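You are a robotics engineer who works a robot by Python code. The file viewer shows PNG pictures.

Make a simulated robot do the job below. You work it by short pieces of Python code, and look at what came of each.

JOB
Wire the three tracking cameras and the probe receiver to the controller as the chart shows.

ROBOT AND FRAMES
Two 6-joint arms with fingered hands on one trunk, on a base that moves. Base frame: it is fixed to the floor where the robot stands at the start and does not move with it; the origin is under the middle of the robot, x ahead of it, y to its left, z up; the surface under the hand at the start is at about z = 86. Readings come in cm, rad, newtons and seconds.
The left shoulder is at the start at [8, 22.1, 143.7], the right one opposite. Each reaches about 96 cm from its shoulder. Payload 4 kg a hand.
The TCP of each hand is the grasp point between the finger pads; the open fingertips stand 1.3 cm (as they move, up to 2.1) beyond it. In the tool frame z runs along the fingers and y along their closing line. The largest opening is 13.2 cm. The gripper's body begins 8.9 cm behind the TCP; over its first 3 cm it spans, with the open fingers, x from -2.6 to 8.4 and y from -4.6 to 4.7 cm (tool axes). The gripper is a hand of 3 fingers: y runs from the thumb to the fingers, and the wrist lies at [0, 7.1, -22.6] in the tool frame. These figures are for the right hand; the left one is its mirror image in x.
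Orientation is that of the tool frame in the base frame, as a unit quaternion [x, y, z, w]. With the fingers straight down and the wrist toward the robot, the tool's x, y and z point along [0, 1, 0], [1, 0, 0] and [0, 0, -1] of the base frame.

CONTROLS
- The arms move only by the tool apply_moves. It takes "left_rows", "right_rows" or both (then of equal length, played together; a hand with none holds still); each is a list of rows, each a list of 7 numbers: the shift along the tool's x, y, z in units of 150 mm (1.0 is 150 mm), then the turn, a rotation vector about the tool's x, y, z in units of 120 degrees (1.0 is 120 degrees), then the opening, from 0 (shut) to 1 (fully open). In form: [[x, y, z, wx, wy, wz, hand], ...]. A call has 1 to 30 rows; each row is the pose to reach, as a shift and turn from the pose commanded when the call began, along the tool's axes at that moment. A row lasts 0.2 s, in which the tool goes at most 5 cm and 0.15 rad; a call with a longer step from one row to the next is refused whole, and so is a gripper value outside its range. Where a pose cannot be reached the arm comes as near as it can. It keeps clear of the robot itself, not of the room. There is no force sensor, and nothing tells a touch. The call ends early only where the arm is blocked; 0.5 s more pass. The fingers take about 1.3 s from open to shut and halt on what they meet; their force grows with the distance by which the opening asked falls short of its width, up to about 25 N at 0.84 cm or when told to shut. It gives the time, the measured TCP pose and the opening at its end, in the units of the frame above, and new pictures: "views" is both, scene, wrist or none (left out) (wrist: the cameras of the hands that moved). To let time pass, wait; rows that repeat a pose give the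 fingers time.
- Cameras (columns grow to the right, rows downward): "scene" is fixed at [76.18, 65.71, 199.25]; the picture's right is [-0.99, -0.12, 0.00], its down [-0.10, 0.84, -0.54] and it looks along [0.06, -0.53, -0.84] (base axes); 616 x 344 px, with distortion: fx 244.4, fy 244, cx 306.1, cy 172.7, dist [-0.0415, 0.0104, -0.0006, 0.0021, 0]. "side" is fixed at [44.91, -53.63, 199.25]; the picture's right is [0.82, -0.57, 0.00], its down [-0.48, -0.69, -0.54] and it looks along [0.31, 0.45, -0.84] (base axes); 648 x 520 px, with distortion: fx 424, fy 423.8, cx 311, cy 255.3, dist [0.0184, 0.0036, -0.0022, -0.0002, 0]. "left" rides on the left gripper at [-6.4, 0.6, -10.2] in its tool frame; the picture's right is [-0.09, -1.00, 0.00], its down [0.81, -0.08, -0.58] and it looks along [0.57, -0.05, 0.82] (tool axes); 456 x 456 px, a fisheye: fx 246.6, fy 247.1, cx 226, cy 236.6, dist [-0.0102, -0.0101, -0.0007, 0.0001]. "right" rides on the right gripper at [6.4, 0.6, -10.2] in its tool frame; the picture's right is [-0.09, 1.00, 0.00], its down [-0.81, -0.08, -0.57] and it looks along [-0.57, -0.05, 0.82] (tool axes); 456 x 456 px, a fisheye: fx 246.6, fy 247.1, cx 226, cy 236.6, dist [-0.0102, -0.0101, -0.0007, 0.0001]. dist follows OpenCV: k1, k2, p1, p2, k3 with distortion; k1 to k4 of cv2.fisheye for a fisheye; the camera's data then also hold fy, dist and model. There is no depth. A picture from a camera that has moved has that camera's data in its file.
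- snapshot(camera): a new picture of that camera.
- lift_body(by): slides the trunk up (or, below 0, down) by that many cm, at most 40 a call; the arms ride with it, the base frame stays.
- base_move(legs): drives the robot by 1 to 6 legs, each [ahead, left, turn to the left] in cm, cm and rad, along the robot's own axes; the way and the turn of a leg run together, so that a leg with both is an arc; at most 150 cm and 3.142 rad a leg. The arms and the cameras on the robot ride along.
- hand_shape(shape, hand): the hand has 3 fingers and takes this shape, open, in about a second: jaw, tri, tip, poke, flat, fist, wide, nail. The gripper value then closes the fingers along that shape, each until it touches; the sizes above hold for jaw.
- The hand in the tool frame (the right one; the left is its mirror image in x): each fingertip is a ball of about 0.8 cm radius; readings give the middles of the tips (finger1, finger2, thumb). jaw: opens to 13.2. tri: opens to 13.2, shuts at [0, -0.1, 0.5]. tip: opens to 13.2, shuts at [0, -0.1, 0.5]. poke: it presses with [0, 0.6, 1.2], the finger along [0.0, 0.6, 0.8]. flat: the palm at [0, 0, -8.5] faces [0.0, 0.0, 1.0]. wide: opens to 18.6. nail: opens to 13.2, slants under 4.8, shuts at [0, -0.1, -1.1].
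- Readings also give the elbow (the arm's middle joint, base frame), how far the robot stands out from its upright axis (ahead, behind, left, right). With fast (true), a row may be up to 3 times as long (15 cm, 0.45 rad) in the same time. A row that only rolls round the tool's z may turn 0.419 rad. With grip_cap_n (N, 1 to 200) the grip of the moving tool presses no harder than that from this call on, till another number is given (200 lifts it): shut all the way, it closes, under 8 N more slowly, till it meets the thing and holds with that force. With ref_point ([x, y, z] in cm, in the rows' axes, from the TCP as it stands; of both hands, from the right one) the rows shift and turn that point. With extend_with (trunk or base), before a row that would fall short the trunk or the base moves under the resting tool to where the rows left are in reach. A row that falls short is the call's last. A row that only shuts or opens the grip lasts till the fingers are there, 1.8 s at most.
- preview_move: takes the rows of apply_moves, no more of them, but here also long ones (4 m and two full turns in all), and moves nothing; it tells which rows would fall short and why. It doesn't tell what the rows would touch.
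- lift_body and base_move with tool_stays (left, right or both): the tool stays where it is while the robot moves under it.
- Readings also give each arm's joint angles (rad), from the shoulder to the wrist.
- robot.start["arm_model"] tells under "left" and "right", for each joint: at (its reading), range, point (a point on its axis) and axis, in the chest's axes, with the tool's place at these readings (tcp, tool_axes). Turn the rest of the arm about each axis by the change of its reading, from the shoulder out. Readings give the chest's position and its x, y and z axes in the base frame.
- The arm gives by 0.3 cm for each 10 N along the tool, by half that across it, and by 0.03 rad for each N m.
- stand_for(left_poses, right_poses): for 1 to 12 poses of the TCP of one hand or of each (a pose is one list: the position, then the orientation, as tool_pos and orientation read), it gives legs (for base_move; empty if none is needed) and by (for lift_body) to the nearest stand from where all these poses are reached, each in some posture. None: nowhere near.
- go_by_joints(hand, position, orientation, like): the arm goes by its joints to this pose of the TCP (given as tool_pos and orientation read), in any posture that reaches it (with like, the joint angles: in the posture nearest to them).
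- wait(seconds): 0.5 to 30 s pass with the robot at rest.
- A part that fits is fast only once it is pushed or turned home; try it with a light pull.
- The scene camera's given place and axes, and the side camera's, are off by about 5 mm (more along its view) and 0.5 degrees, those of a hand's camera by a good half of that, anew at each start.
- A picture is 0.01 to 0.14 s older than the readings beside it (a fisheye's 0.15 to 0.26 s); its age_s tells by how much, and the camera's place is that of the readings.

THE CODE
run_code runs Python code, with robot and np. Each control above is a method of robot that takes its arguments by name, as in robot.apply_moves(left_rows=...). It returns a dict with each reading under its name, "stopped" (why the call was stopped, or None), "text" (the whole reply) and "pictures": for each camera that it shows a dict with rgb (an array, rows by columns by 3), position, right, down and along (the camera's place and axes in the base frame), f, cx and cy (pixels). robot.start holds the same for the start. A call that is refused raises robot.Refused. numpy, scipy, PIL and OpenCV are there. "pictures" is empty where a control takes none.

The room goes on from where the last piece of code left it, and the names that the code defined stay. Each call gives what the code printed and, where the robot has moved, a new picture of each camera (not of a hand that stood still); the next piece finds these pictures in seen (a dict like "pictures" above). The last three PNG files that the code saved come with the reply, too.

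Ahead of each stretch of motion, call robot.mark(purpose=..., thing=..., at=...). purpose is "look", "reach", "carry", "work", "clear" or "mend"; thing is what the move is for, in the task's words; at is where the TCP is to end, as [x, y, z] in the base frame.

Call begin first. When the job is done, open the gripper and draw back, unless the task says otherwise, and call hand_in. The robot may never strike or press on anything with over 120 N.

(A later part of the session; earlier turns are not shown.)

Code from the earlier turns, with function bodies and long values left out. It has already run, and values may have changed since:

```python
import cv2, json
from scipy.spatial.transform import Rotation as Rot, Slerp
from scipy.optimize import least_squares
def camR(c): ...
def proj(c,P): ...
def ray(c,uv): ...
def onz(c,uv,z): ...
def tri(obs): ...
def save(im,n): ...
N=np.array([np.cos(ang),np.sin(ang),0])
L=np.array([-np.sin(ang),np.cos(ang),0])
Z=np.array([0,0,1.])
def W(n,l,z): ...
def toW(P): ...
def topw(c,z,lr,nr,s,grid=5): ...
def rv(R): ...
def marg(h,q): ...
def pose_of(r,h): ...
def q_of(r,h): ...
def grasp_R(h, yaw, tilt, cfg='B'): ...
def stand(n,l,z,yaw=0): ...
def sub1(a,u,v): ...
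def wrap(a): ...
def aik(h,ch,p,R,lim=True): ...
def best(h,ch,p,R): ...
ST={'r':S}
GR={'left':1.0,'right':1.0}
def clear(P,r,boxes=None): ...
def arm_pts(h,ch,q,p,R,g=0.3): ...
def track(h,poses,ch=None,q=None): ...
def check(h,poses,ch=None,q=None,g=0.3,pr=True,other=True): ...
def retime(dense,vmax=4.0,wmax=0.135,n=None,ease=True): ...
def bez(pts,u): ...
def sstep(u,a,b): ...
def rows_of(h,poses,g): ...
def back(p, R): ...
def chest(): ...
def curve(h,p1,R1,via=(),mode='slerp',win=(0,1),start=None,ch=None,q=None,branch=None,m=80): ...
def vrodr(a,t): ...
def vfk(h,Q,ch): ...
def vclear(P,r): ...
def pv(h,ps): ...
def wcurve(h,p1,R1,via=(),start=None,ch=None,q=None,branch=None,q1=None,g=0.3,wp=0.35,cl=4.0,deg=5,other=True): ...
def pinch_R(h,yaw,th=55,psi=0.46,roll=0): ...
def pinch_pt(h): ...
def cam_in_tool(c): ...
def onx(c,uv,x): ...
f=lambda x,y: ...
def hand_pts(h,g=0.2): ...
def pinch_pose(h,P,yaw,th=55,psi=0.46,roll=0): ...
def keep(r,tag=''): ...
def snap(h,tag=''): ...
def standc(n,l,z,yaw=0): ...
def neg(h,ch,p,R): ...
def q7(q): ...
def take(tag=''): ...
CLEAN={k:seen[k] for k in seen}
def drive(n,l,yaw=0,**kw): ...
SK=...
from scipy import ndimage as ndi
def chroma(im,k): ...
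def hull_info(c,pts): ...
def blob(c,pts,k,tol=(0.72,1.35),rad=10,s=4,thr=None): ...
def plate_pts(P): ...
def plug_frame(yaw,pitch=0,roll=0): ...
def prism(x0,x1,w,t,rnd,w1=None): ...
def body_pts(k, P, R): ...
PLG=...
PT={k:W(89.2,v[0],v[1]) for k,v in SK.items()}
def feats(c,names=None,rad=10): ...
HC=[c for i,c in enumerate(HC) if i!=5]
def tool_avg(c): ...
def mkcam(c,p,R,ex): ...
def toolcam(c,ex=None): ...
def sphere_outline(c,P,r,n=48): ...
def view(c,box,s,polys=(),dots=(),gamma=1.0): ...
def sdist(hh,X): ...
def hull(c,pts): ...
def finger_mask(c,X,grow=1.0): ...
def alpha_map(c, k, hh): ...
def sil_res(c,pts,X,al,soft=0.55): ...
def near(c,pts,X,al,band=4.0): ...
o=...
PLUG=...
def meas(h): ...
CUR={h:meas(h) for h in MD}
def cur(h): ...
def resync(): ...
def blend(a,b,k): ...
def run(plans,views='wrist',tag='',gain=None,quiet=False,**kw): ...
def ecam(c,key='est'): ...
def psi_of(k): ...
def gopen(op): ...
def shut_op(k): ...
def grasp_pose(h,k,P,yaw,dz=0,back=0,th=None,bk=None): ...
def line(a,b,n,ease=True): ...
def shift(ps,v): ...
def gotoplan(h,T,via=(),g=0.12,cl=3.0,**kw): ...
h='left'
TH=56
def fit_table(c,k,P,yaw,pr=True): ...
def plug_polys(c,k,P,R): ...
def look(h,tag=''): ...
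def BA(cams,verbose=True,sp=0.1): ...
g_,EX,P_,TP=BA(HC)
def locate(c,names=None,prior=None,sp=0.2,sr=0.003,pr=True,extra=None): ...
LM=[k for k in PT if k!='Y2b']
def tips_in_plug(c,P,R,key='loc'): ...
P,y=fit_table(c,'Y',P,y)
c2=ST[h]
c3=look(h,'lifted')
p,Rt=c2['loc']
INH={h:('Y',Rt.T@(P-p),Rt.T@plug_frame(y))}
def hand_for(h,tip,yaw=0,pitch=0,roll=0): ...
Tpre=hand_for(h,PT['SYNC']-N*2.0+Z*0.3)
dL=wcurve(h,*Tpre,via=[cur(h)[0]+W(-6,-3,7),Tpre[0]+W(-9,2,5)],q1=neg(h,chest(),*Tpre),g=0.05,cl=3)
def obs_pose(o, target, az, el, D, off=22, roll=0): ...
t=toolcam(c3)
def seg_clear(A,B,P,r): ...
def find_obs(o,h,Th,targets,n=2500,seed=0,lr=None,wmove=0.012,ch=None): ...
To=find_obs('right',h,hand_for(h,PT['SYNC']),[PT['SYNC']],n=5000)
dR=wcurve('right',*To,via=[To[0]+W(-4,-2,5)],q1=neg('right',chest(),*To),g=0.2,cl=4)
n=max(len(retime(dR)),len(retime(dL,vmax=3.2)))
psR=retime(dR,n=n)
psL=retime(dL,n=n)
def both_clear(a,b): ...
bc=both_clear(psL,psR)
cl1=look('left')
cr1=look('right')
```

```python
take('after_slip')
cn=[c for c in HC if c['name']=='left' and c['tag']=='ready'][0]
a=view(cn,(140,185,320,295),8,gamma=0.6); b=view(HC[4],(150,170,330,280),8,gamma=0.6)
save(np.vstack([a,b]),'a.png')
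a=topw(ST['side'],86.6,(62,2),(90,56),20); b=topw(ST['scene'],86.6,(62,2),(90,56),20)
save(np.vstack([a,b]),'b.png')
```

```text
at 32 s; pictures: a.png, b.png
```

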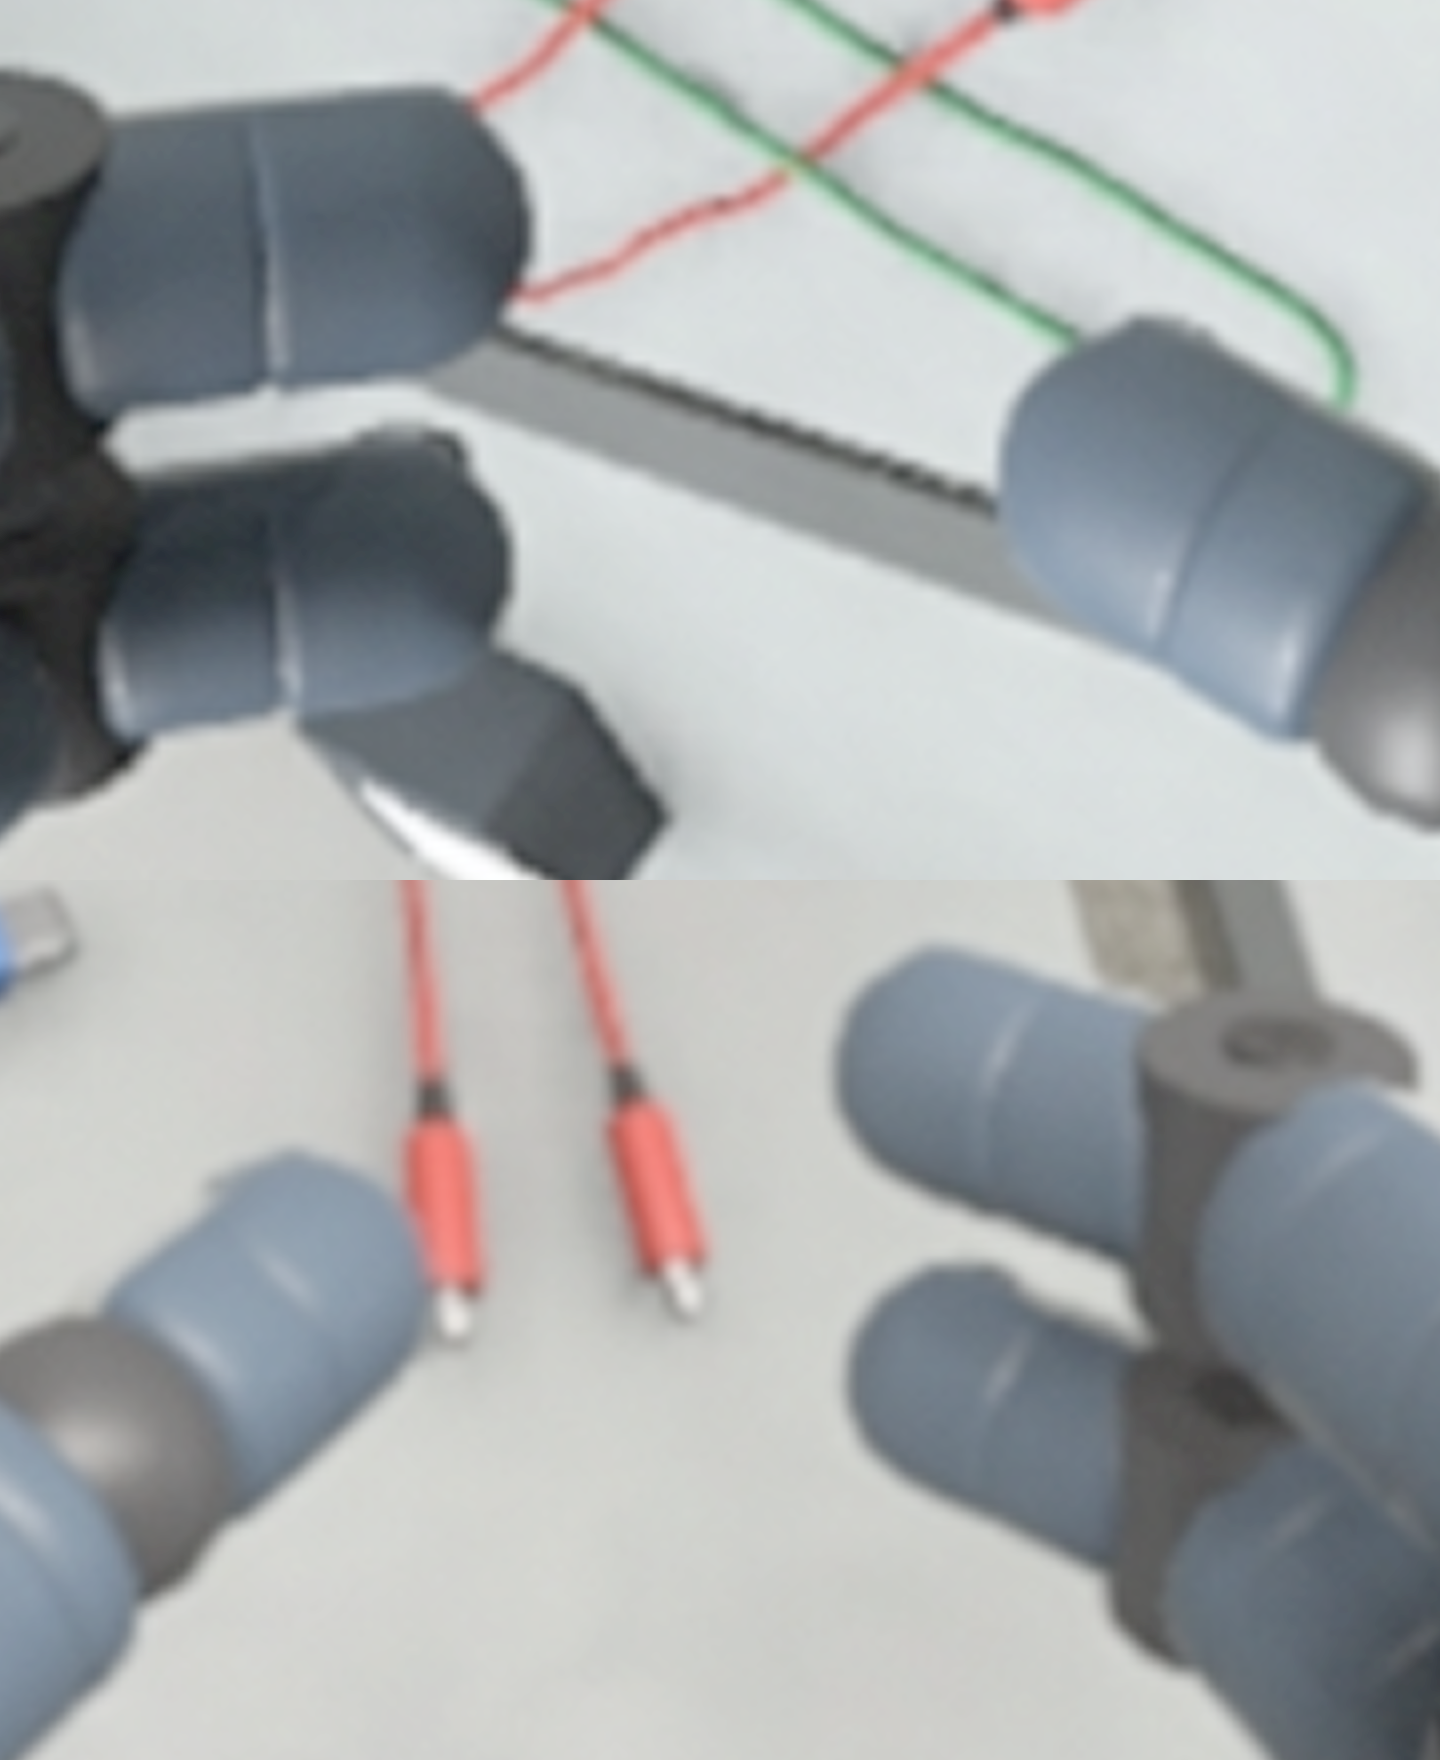

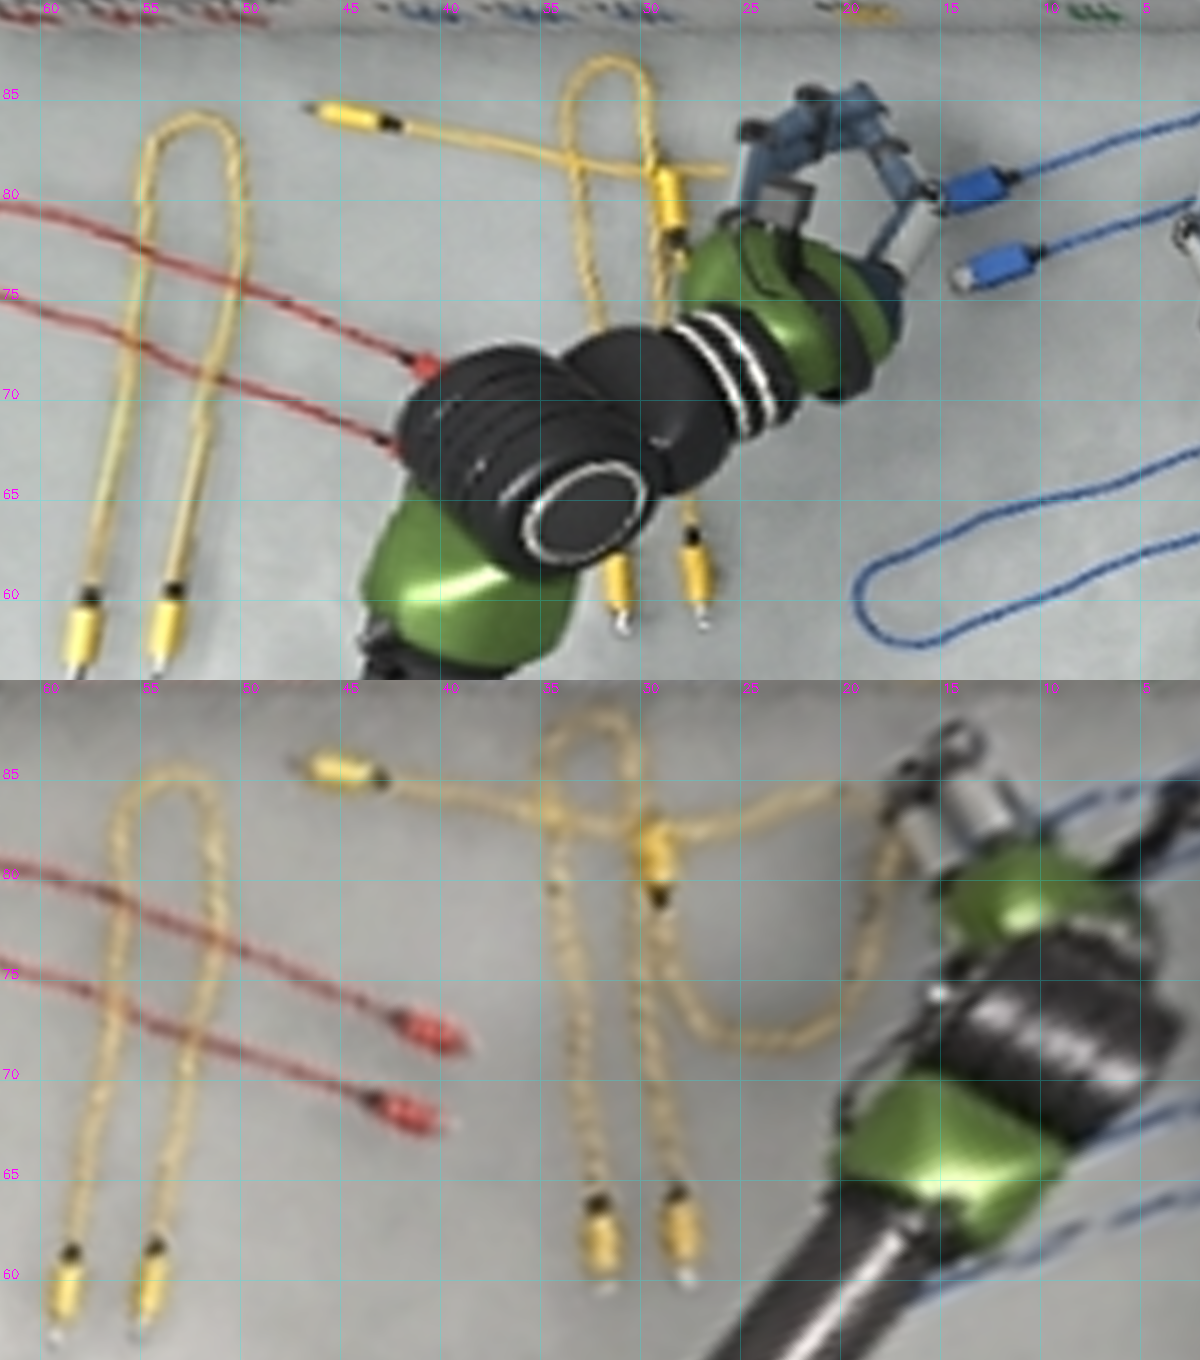

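```python
def blob_small(c,P,k,rad=4,s=6):
    uv=proj(c,P); x0,y0=np.round(uv-9).astype(int)
    im=cv2.warpAffine(c['rgb'],np.array([[s,0,-x0*s],[0,s,-y0*s]],float),(18*s,18*s),flags=cv2.INTER_CUBIC); ch=ndi.gaussian_filter(chroma(im,k),s*0.9)
    Y,X=np.mgrid[:18*s,:18*s]; d=np.hypot(X/s+x0-uv[0],Y/s+y0-uv[1]); m=ch*(d<rad); j=np.unravel_index(m.argmax(),m.shape)
    lab,_=ndi.label(ch>0.72*ch[j]); w=(lab==lab[j])*(ch-0.7*ch[j])*(np.hypot(X-j[1],Y-j[0])<6*s)
    return np.array([(w*X).sum(),(w*Y).sum()])/w.sum()/s+[x0,y0]
FIX={}
for nm in('scene','side'):
    c=CLEAN[nm]; ks=[k for k in PLG if k not in('Y1a','Y1b') or True]
    for it in range(2):
        cc=c if it==0 else f(o.x); U=np.array([blob_small(cc,PT[k],k[0]) for k in ks]); Pw=np.array([PT[k] for k in ks])
        def f(x):
            d=dict(c); d['position']=c['position']+x[:3]; M=camR(c)@Rot.from_rotvec(x[3:]).as_matrix().T; d['right'],d['down'],d['along']=M; return d
        o=least_squares(lambda x:np.r_[((proj(f(x),Pw)-U)/0.3).ravel(),x[:3]/0.5,x[3:]/0.009],np.zeros(6),loss='soft_l1')
    print(nm,o.x.round(3),np.linalg.norm(proj(f(o.x),Pw)-U,axis=1).round(1)); FIX[nm]={k:f(o.x)[k] for k in('position','right','down','along')}
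def fx(nm,c=None): return {**(c or ST[nm]),**FIX[nm]}
for nm in('scene','side'): print(toW(onz(fx(nm),blob_small(fx(nm),W(80.8,29,86.66),'Y'),86.66)).round(2))
# refine SYNC's place with the two close views
LM=[k for k in SK if k!='SYNC']
for c in (cl1,cr1):
    locate(c,LM+['B1a','B1b','Y2a']); e=ecam(c,'loc'); F=feats(e,['SYNC']); u=F['SYNC'][0]; v=ray(e,u); print(toW(e['position']+v*(89.19-e['position']@N)/(v@N)).round(2)); c['f_']['SYNC']=F['SYNC']
HC+= [cl1,cr1]; g_,EX,P_,TP=BA(HC); PT.update(P_); TZ=g_[13]
```

```text
scene [ 0.104 -0.29  -0.176 -0.     0.004  0.   ] [0.7 0.4 0.1 0.1 0.4 0.3 0.6 0.3 0.2 0.1 0.1 0.2 0.3 0.5 0.  0.1 0.4 0.5
 4.4 1.7]
side [ 0.132 -0.36   0.518  0.001 -0.003 -0.004] [0.1 0.1 0.1 0.1 0.5 0.1 1.4 0.3 0.6 0.7 0.6 0.7 0.2 0.3 0.7 0.9 1.4 1.8
 0.5 0.2]
[81.03 29.06 86.66]
[81.23 28.92 86.66]
locate: shift [-0.1   0.02  0.11] sd [0.02 0.04 0.03] rot [-0.17 -0.06  0.13] {'D1': 0.2, 'D2': 0.0, 'D3': 0.2, 'PROBE': 0.1}
[89.19 17.25 89.85]
locate: shift [-0.   -0.12 -0.12] sd [0.15 0.1  0.1 ] rot [ 0.01  0.02 -0.05] {'PROBE': 0.0}
[89.19 16.87 89.88]
g [ 89.24    0.001  89.862 102.871  58.411   5.009  38.39   17.29    6.221
   0.169  67.637  20.984   4.199  86.14 ] 
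sd [0.06 0.   0.08 0.07 0.09 0.01 0.06 0.06 0.06 0.07 0.12 0.06 0.02 0.09] 
ex [[-0.034  0.381  0.092  0.004  0.001 -0.003]
 [ 0.098 -0.042 -0.339 -0.002  0.006  0.   ]] [0.047 0.033 0.066 0.001 0.001 0.001 0.049 0.036 0.062 0.002 0.002 0.001]
pose rms [0.0678 0.0326 0.0716 0.0004 0.0004 0.0006]
at 32 s; pictures: none, as the robot has not moved
```

```python
def psi_of(k): return np.arcsin(1.2/(PLUG[k]['w']+1.42))
def pinch_pt(h): return np.array([-0.6 if h=='right' else 0.6,0.0,0.47])
h='left'; CUR[h]=TP[-2]; P=W(81.1,29.0,TZ+0.55); y=5
Tp=grasp_pose(h,'Y',P,y,dz=2.5,back=0.5); ps=retime(curve(h,*Tp,via=[cur(h)[0]+W(-3,3,2),Tp[0]+Z*3]),vmax=3); check(h,ps,g=0.12)
robot.mark(purpose='mend',thing='yellow sync lead',at=grasp_pose(h,'Y',P,y)[0].round(1).tolist())
r=run({h:(ps,0.115)},tag='pre2',grip_cap_n=5)
c1=ST[h]; CUR[h]=locate(c1,list(SK)); c=ecam(c1,'loc'); P,y=fit_table(c,'Y',P,y); print(toW(P))
save(view(c,(160,130,330,290),5,plug_polys(c,'Y',P,plug_frame(y)),gamma=0.8),'a.png')
```

```text
left {'n': 7, 'marg': np.float64(0.74), 'at': 5, 'jstep': np.float64(0.08), 'clear': (2.5, 8, 12), 'cat': 6, 'other': np.float64(9.8), 'qend': [-0.43, 0.06, 1.81, 0.32, -1.09, 1.26]}
left W [79.66 28.7  90.22] err [-0.02  0.09  0.04] [ 0.3  0.2 -0.4] open 1.5 [[-1.24, 1.54, 0.57], [1.18, 1.52, 0.48], [0.09, -1.62, 0.41]] t 34.1
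locate: shift [0.01 0.06 0.08] sd [0.02 0.02 0.03] rot [ 0.04  0.03 -0.26] {'P2': 0.1, 'P3': 0.0, 'D1': 0.0, 'D2': 0.0, 'D3': 0.2, 'SYNC': 0.1}
plug moved by [-0.34  0.19] yaw 8.0 rms 0.408 867
[80.76223229 29.1882494  86.69036042]
at 34 s; pictures: scene, left, side, a.png
```

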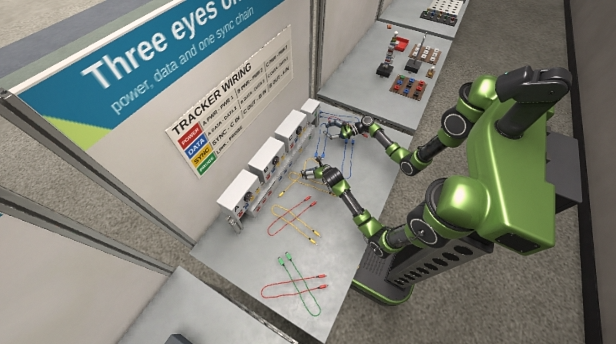

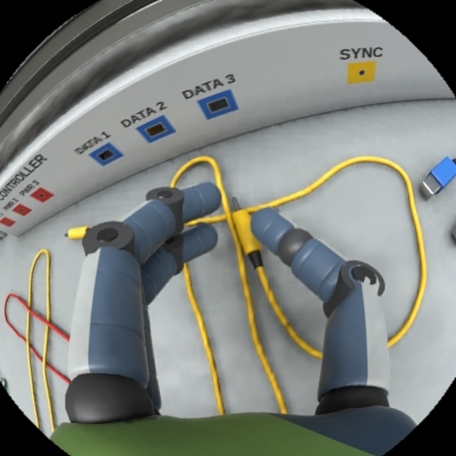

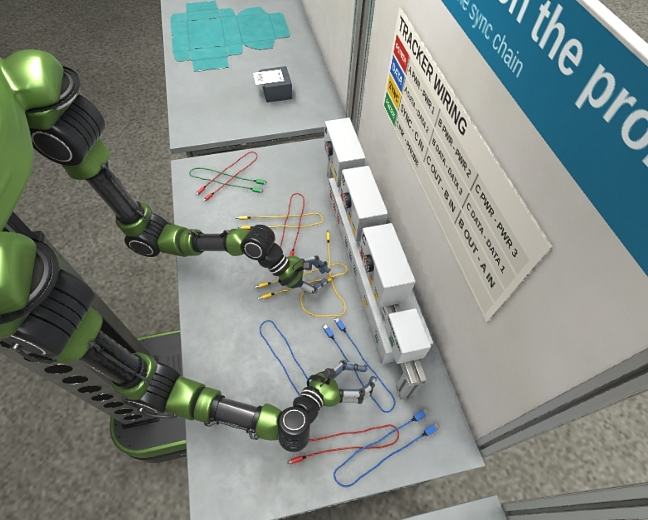

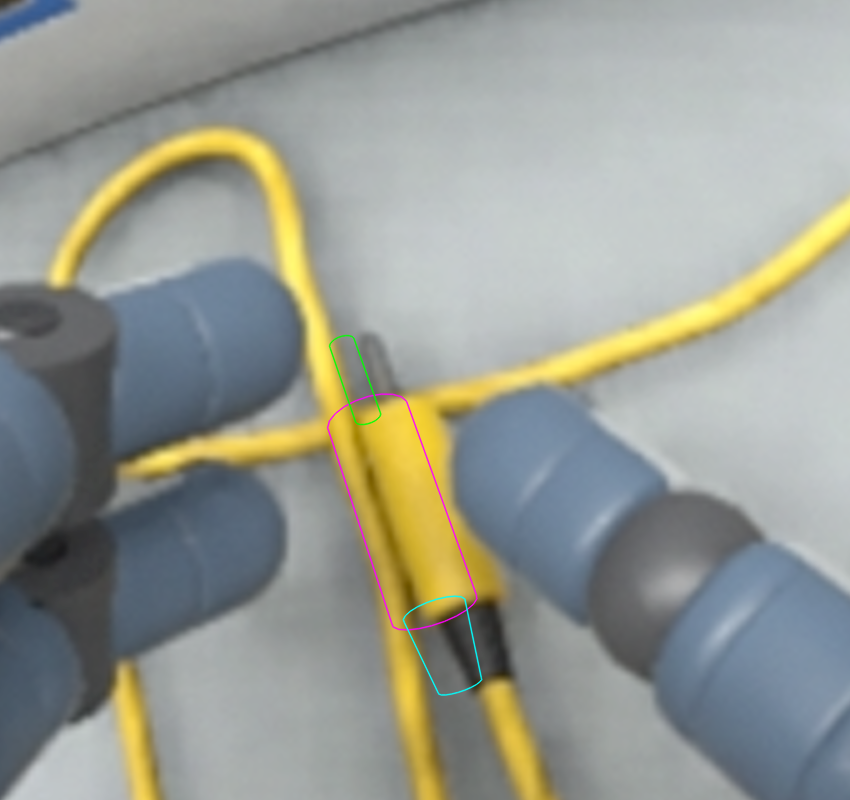

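```python
def by_ends(c,k,tip,tail,z=None):
    d=PLUG[k]; z=TZ+d['t']/2 if z is None else z; A=onz(c,tip,z); B=onz(c,tail,z); v=toW(A-B); y=np.degrees(np.arctan2(v[1],v[0])); u=(A-B)/np.linalg.norm(A-B)
    P=(A+B)/2-u*(d['pin']-1.0)/2; print('length',np.linalg.norm(A-B).round(2),'expected',d['Lb']+d['pin']+1.0,'mid',toW(P).round(2),'yaw',round(y,1)); return P,y
f=lambda x,y:np.array([160+x/5,130+y/5])
P,y=by_ends(c,'Y',f(366,336),f(498,686))
T=grasp_pose(h,'Y',P,y,dz=-0.15)
r=run({h:(line(cur(h),T,4),None)},tag='at2'); c1=ST[h]; locate(c1,list(SK)); print(tips_in_plug(c1,P,plug_frame(y)).round(2))
T2=shift(T,-Z*0.35)
r=run({h:([T,T,blend(T,T2,0.5),T2,T2],0)},tag='closed2',grip_cap_n=5); c2=ST[h]; locate(c2,list(SK)); print(tips_in_plug(c2,P,plug_frame(y)).round(2))
save(np.hstack([view(ecam(x,'loc'),(170,150,300,280),6,plug_polys(ecam(x,'loc'),'Y',P,plug_frame(y)),gamma=0.8) for x in (c1,c2)]),'a.png')
```

```text
length 5.12 expected 5.0 mid [80.7  28.78 86.69] yaw 9.1
left W [79.82 28.29 87.79] err [ 0.01 -0.09  0.27] [-0.1 -0.2  0.2] open 1.49 [[-1.24, 1.54, 0.57], [1.18, 1.52, 0.48], [-0.03, -1.57, 0.47]] t 35.2
locate: shift [ 0.05 -0.    0.27] sd [0.02 0.02 0.03] rot [-0.17 -0.11  0.  ] {'P3': 0.0, 'D1': 0.1, 'D2': 0.0, 'D3': 0.2, 'SYNC': 0.2}
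[[ 0.59  0.52  2.27]
 [-0.68  1.61  0.52]
 [-0.91 -1.7   0.28]]
left W [79.73 28.24 87.74] err [-0.08 -0.13  0.57] [ 0.2 -0.4  0.3] open 0.0 [[-1.25, -0.09, 0.47], [1.16, 1.09, 0.73], [0.07, -0.91, 0.37]] t 37.1
locate: shift [-0.02 -0.1   0.54] sd [0.02 0.02 0.03] rot [ 0.09 -0.27  0.22] {'P3': 0.1, 'D1': 0.1, 'D2': 0.1, 'D3': 0.1, 'SYNC': 0.1}
[[ 0.   -1.01  1.65]
 [-0.65  1.13  0.16]
 [-0.94 -1.14  0.42]]
at 37 s; pictures: scene, left, side, a.png
```

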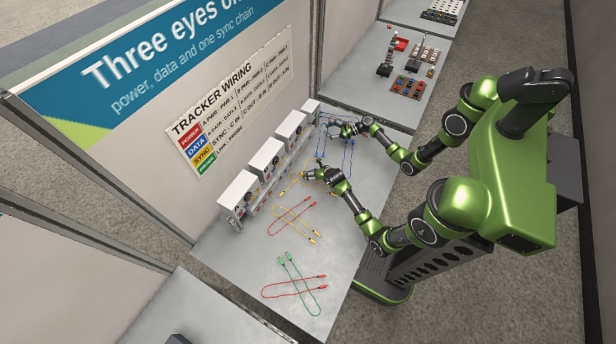

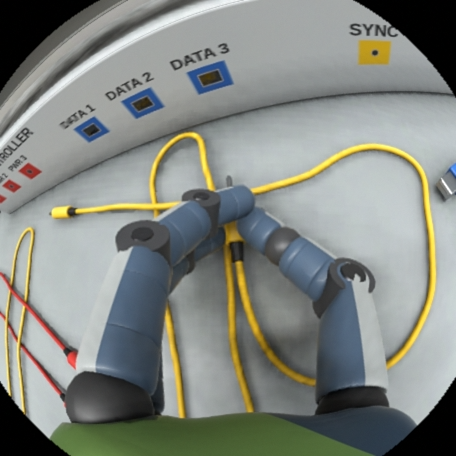

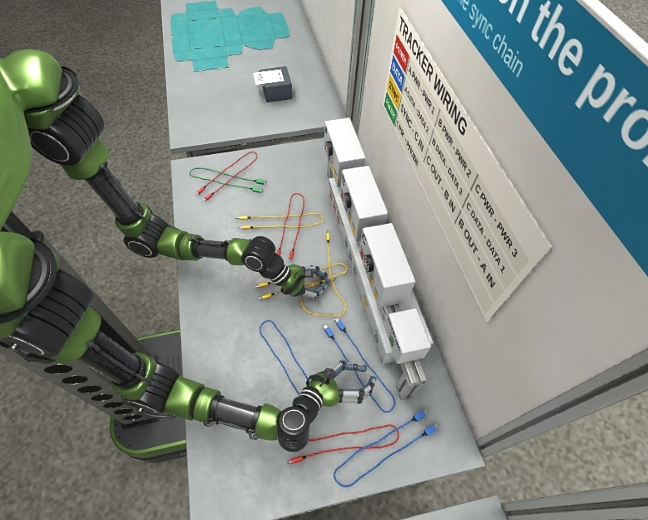

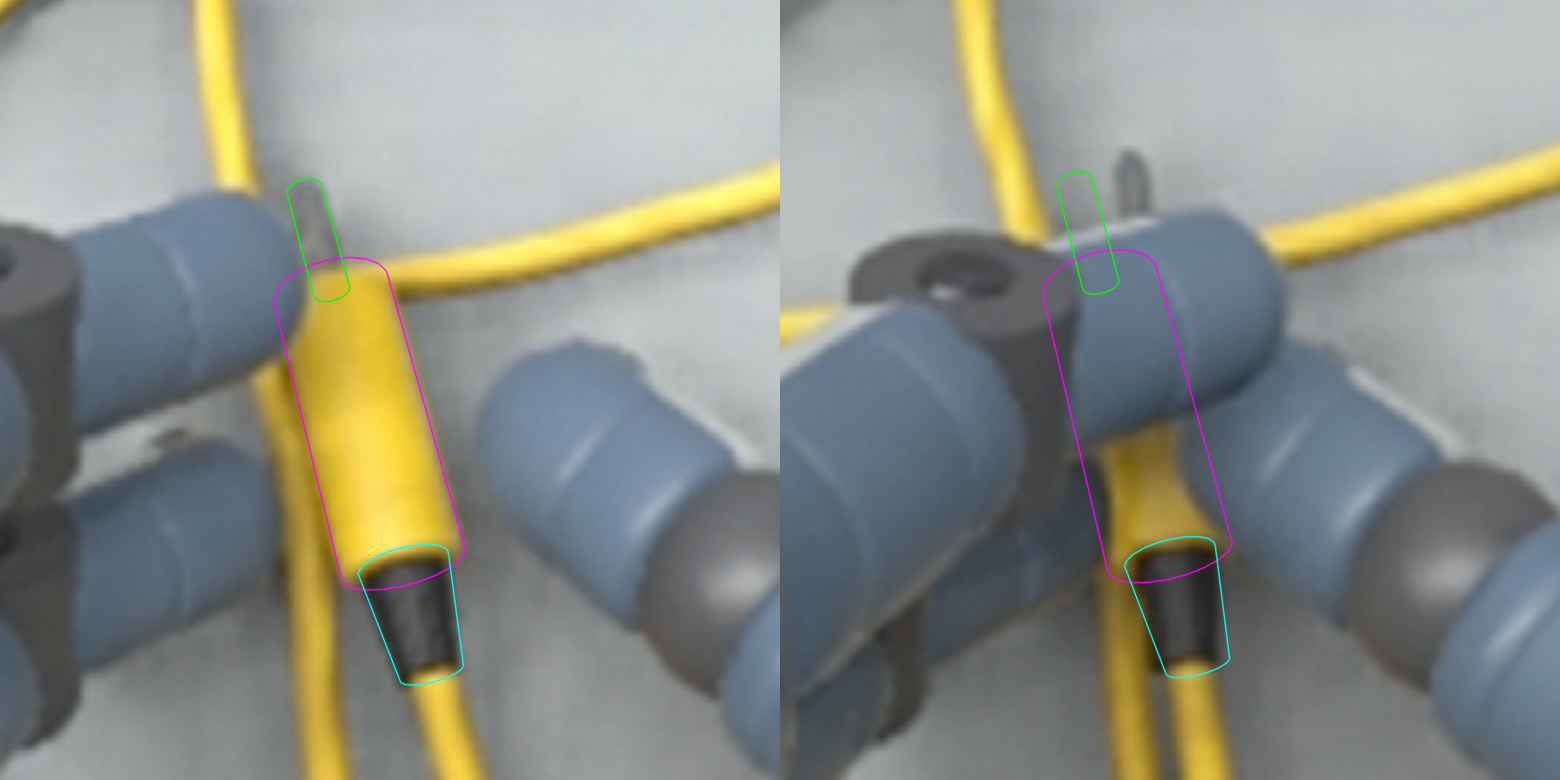

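```python
robot.mark(purpose='mend',thing='yellow sync lead',at=(T[0]+Z*3.4).round(1).tolist())
T3=shift(T,Z*3.6+W(0.5,-1.5,0))
r=run({h:(retime(curve(h,*T3,via=[T[0]+Z*2.5]),vmax=1.3),0)},tag='lift2'); c3=ST[h]; locate(c3,list(SK))
save(np.hstack([view(x,(170,150,300,280),6,gamma=0.8) for x in (c2,c3)]),'a.png')
```

```text
left W [80.28 26.84 91.16] err [-0.03 -0.04  0.04] [-0.   0.2  0.3] open 0.0 [[-1.27, -0.13, 0.45], [1.18, 0.68, 0.75], [0.05, -1.09, 0.5]] t 38.9
locate: shift [ 0.09 -0.07 -0.03] sd [0.02 0.02 0.03] rot [-0.12  0.09  0.17] {'P1': 0.1, 'P2': 0.1, 'P3': 0.1, 'D1': 0.1, 'D2': 0.0, 'D3': 0.1, 'SYNC': 0.1}
at 39 s; pictures: scene, left, side, a.png
```

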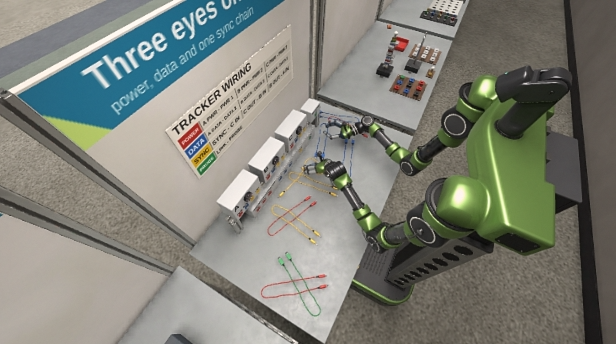

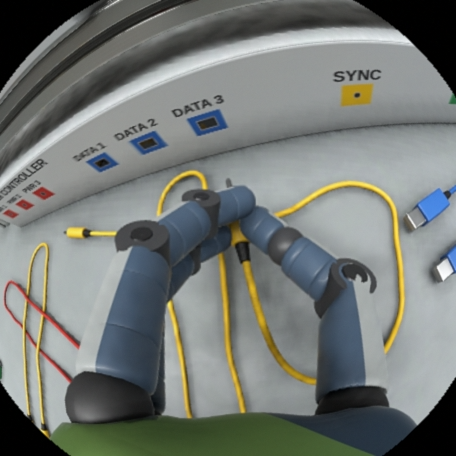

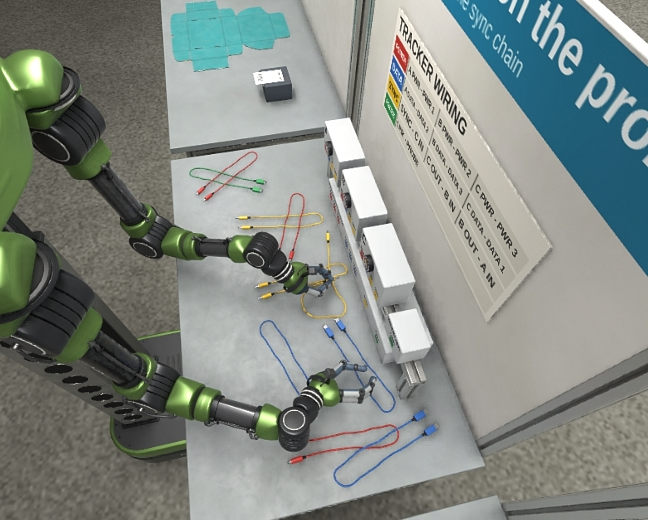

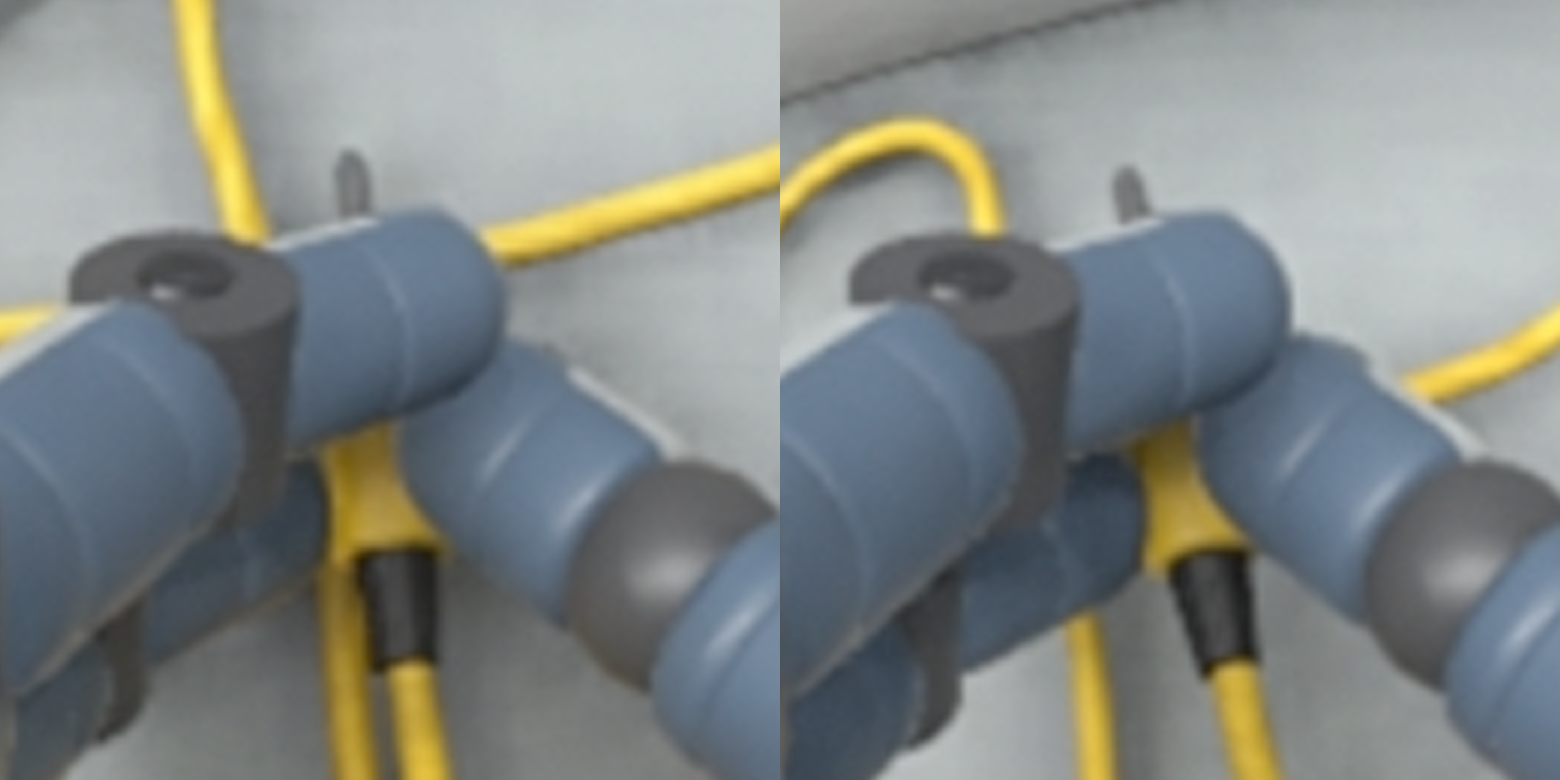

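```python
def frame_from(a,up):
    a=a/np.linalg.norm(a); s=np.cross(up,a); s/=np.linalg.norm(s); return np.stack([a,s,np.cross(a,s)],1)
def inhand_ends(c,k,tip,tail,delta=0.42,wl=1.0):
    h=c['name']; t=toolcam(c); d=PLUG[k]; Ltot=d['Lb']+d['pin']+1.0; va,vb=ray(t,tip),ray(t,tail); o=t['position']; M=(c['tips'][1]+c['tips'][2])/2
    R0=pinch_R(h,0,TH,psi_of(k)); up=R0.T@Z
    def f(x):
        A=o+va*x[0]; B=o+vb*x[1]; R=frame_from(A-B,up); P=A-R[:,0]*(d['pin']+d['Lb']/2); return A,B,P,R
    def res(x):
        A,B,P,R=f(x); return [wl*(np.linalg.norm(A-B)-Ltot)/0.04,((M-P)@R[:,2]-delta)/0.1,(R[:,0]@up)/0.1]
    A,B,P,R=f(least_squares(res,[14,12.5]).x); Rw=R0@R
    print('len',np.linalg.norm(A-B).round(2),'yaw',np.degrees(np.arctan2(Rw[:,0]@L,Rw[:,0]@N)).round(1),'pitch',np.degrees(np.arcsin(Rw[2,0])).round(1),'tips',((c['tips']-P)@R).round(2).tolist())
    return k,P,R
f=lambda x,y:np.array([170+x/6,150+y/6])
inhand_ends(c2,'Y',f(350,151),f(408,668),0.29)
INH[h]=inhand_ends(c3,'Y',f(1126-780,167),f(1233-780,668),0.42)
CUR[h]=c3['loc']; Tpre=hand_for(h,PT['SYNC']-N*1.0)
ps=retime(curve(h,*Tpre,via=[Tpre[0]-N*3+L*2]),vmax=3); check(h,ps,g=0.05)
robot.mark(purpose='carry',thing='yellow sync lead to SYNC',at=Tpre[0].round(1).tolist())
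r=run({h:(ps,None)},tag='preSYNC2'); c4=ST[h]; locate(c4,list(SK)); cr2=look('right')
save(np.hstack([view(c4,(160,140,300,280),6,gamma=0.8),view(cr2,(0,115,70,185),12,gamma=0.8)]),'a.png')
```

```text
len 5.0 yaw -8.8 pitch 2.8 tips [[0.21, -0.78, 1.57], [-0.84, 1.27, 0.18], [-0.78, -1.02, 0.38]]
len 5.0 yaw -3.8 pitch 3.6 tips [[0.17, -0.74, 1.85], [-0.8, 1.09, 0.28], [-0.76, -1.01, 0.54]]
left {'n': 6, 'marg': np.float64(0.79), 'at': 0, 'jstep': np.float64(0.08), 'clear': (2.3, 0, 6), 'cat': 5, 'other': np.float64(9.4), 'qend': [-0.58, 0.36, 1.48, 0.22, -1.09, 1.42]}
left W [84.73 17.19 91.17] err [-0.02 -0.02  0.01] [0.  0.1 0. ] open 0.0 [[-1.27, -0.13, 0.45], [1.18, 0.68, 0.75], [0.05, -1.09, 0.5]] t 40.6
locate: shift [-0.13 -0.02 -0.03] sd [0.02 0.02 0.03] rot [0.02 0.03 0.46] {'D1': 0.2, 'D2': 0.2, 'D3': 0.1, 'SYNC': 0.3, 'PROBE': 0.2}
at 41 s; pictures: scene, left, side, a.png
```

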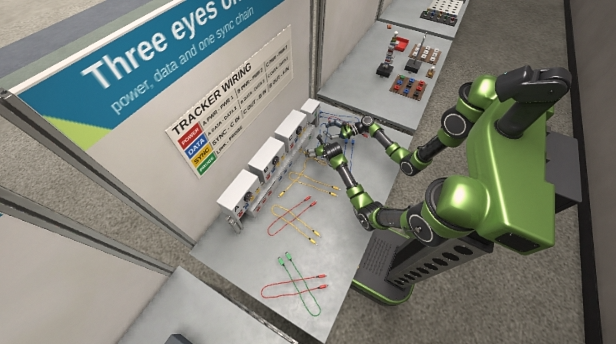

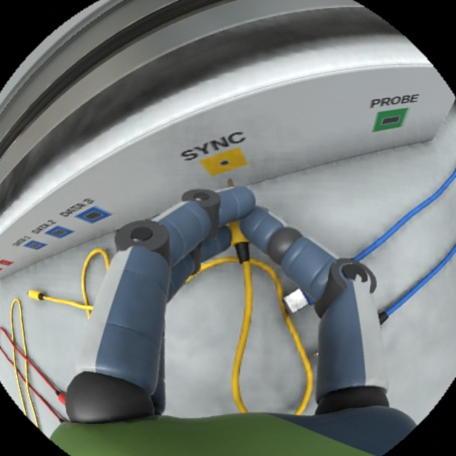

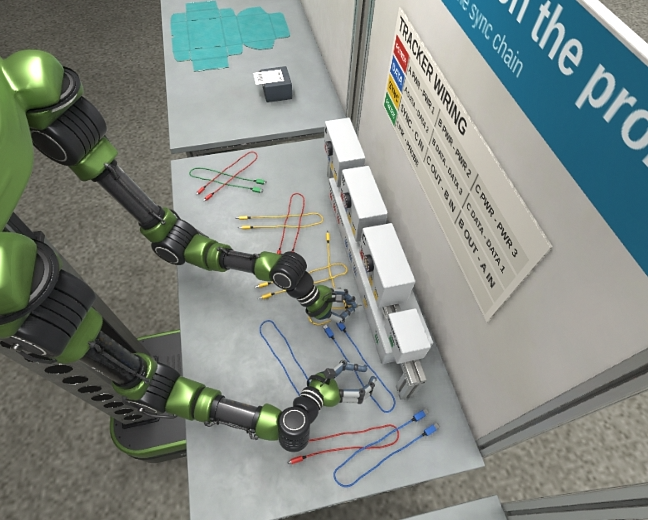

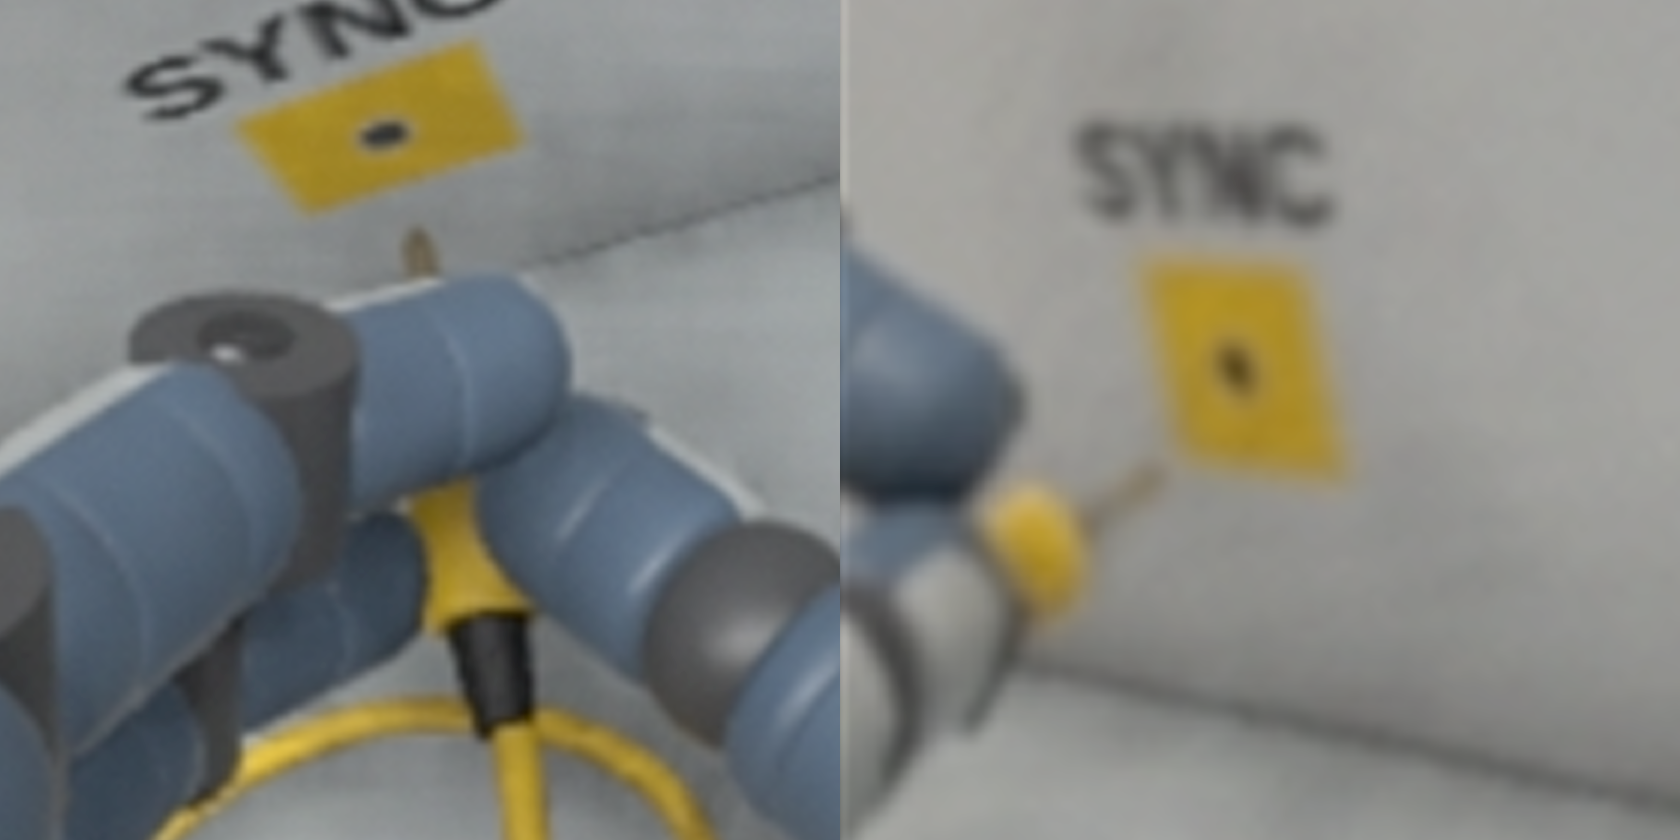

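```python
cr2['est']=cur('right'); locate(cr2,list(SK))
eL,eR=ecam(c4,'loc'),ecam(cr2,'loc'); S0=PT['SYNC']
fl=lambda x,y:np.array([160+x/6,140+y/6]); fr=lambda x,y:np.array([(x-840)/12,115+y/12])
oL=proj(eL,S0)-fl(385,135); oR=proj(eR,S0)-fr(1236,368); print(oL,oR)
Pt,e=tri([(eL,fl(418,228)+oL),(eR,fr(1166,467)+oR)]); print(toW(Pt-S0).round(2),e)
IH=inhand_ends(c4,'Y',fl(418,228),fl(505,730),0.42); p,R=c4['loc']; tip=p+R@(IH[1]+IH[2][:,0]*2.6); print(toW(tip-S0).round(2),toW(R@IH[2][:,0]).round(3))
save(view(eR,(0,115,70,185),12,plug_polys(eR,'Y',p+R@IH[1]+0,R@IH[2]),gamma=0.8),'a.png')
```

```text
locate: shift [-0.15 -0.1  -0.  ] sd [0.09 0.06 0.07] rot [-0.   -0.03  0.  ] {'SYNC': 0.1, 'PROBE': 0.1}
[ 0.05525772 -0.61593537] [0.10537072 0.01676427]
[-1.   -0.05 -0.35] [array([-0. ,  0.6]), array([ 0.2, -0.3])]
len 5.0 yaw -5.7 pitch 2.4 tips [[0.16, -0.72, 1.88], [-0.83, 1.08, 0.28], [-0.73, -1.02, 0.54]]
[-1.15 -0.1  -0.1 ] [ 0.999 -0.025 -0.021]
at 41 s; pictures: a.png
```

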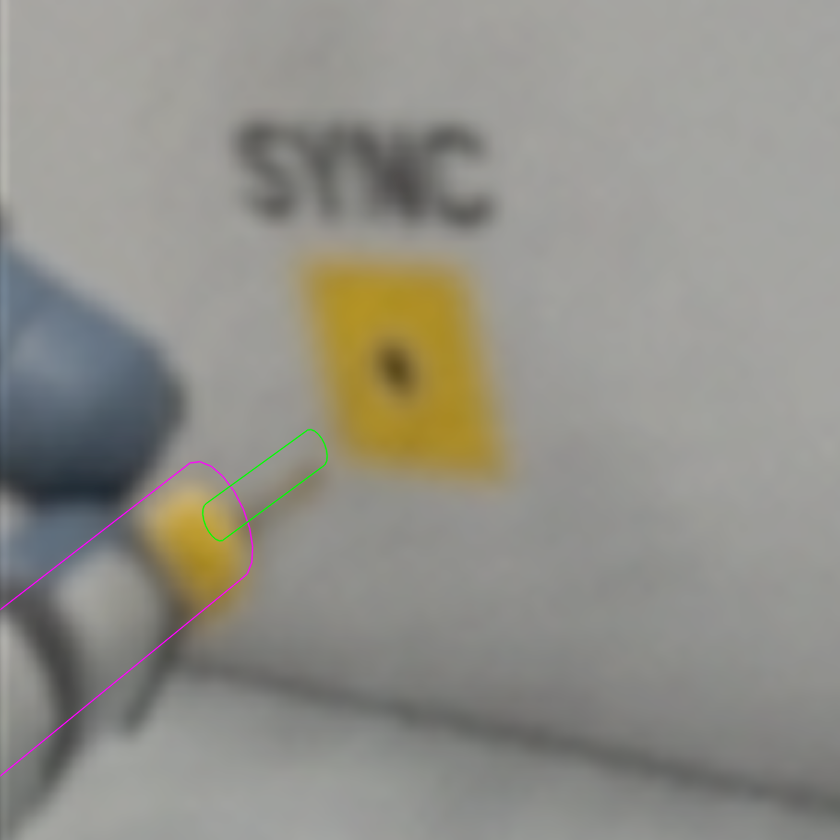

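```python
T1=shift(cur(h),W(0.85,0.06,0.36))
robot.mark(purpose='carry',thing='yellow sync lead to SYNC',at=T1[0].round(1).tolist())
r=run({h:([shift(cur(h),W(0.25,0.05,0.3)),shift(cur(h),W(0.6,0.06,0.36)),T1],None)},tag='mouth'); c5=ST[h]; print(toW(locate(c5,[k for k in SK if k!='SYNC'])[0]-c4['loc'][0]).round(2)); cr3=look('right')
save(np.hstack([view(c5,(190,150,270,230),10,gamma=0.8),view(cr3,(5,120,55,170),16,gamma=0.8)]),'a.png')
```

```text
left W [85.64 17.21 91.51] err [ 0.06 -0.05 -0.01] [-0.   0.2 -0. ] open 0.0 [[-1.19, -0.15, 0.49], [1.18, 0.68, 0.75], [0.05, -1.09, 0.5]] t 41.6
locate: shift [-0.03 -0.15 -0.06] sd [0.02 0.03 0.03] rot [-0.12  0.09 -0.01] {'D1': 0.1, 'D2': 0.0, 'D3': 0.1, 'PROBE': 0.0}
[ 0.95 -0.07  0.33]
at 42 s; pictures: scene, left, side, a.png
```

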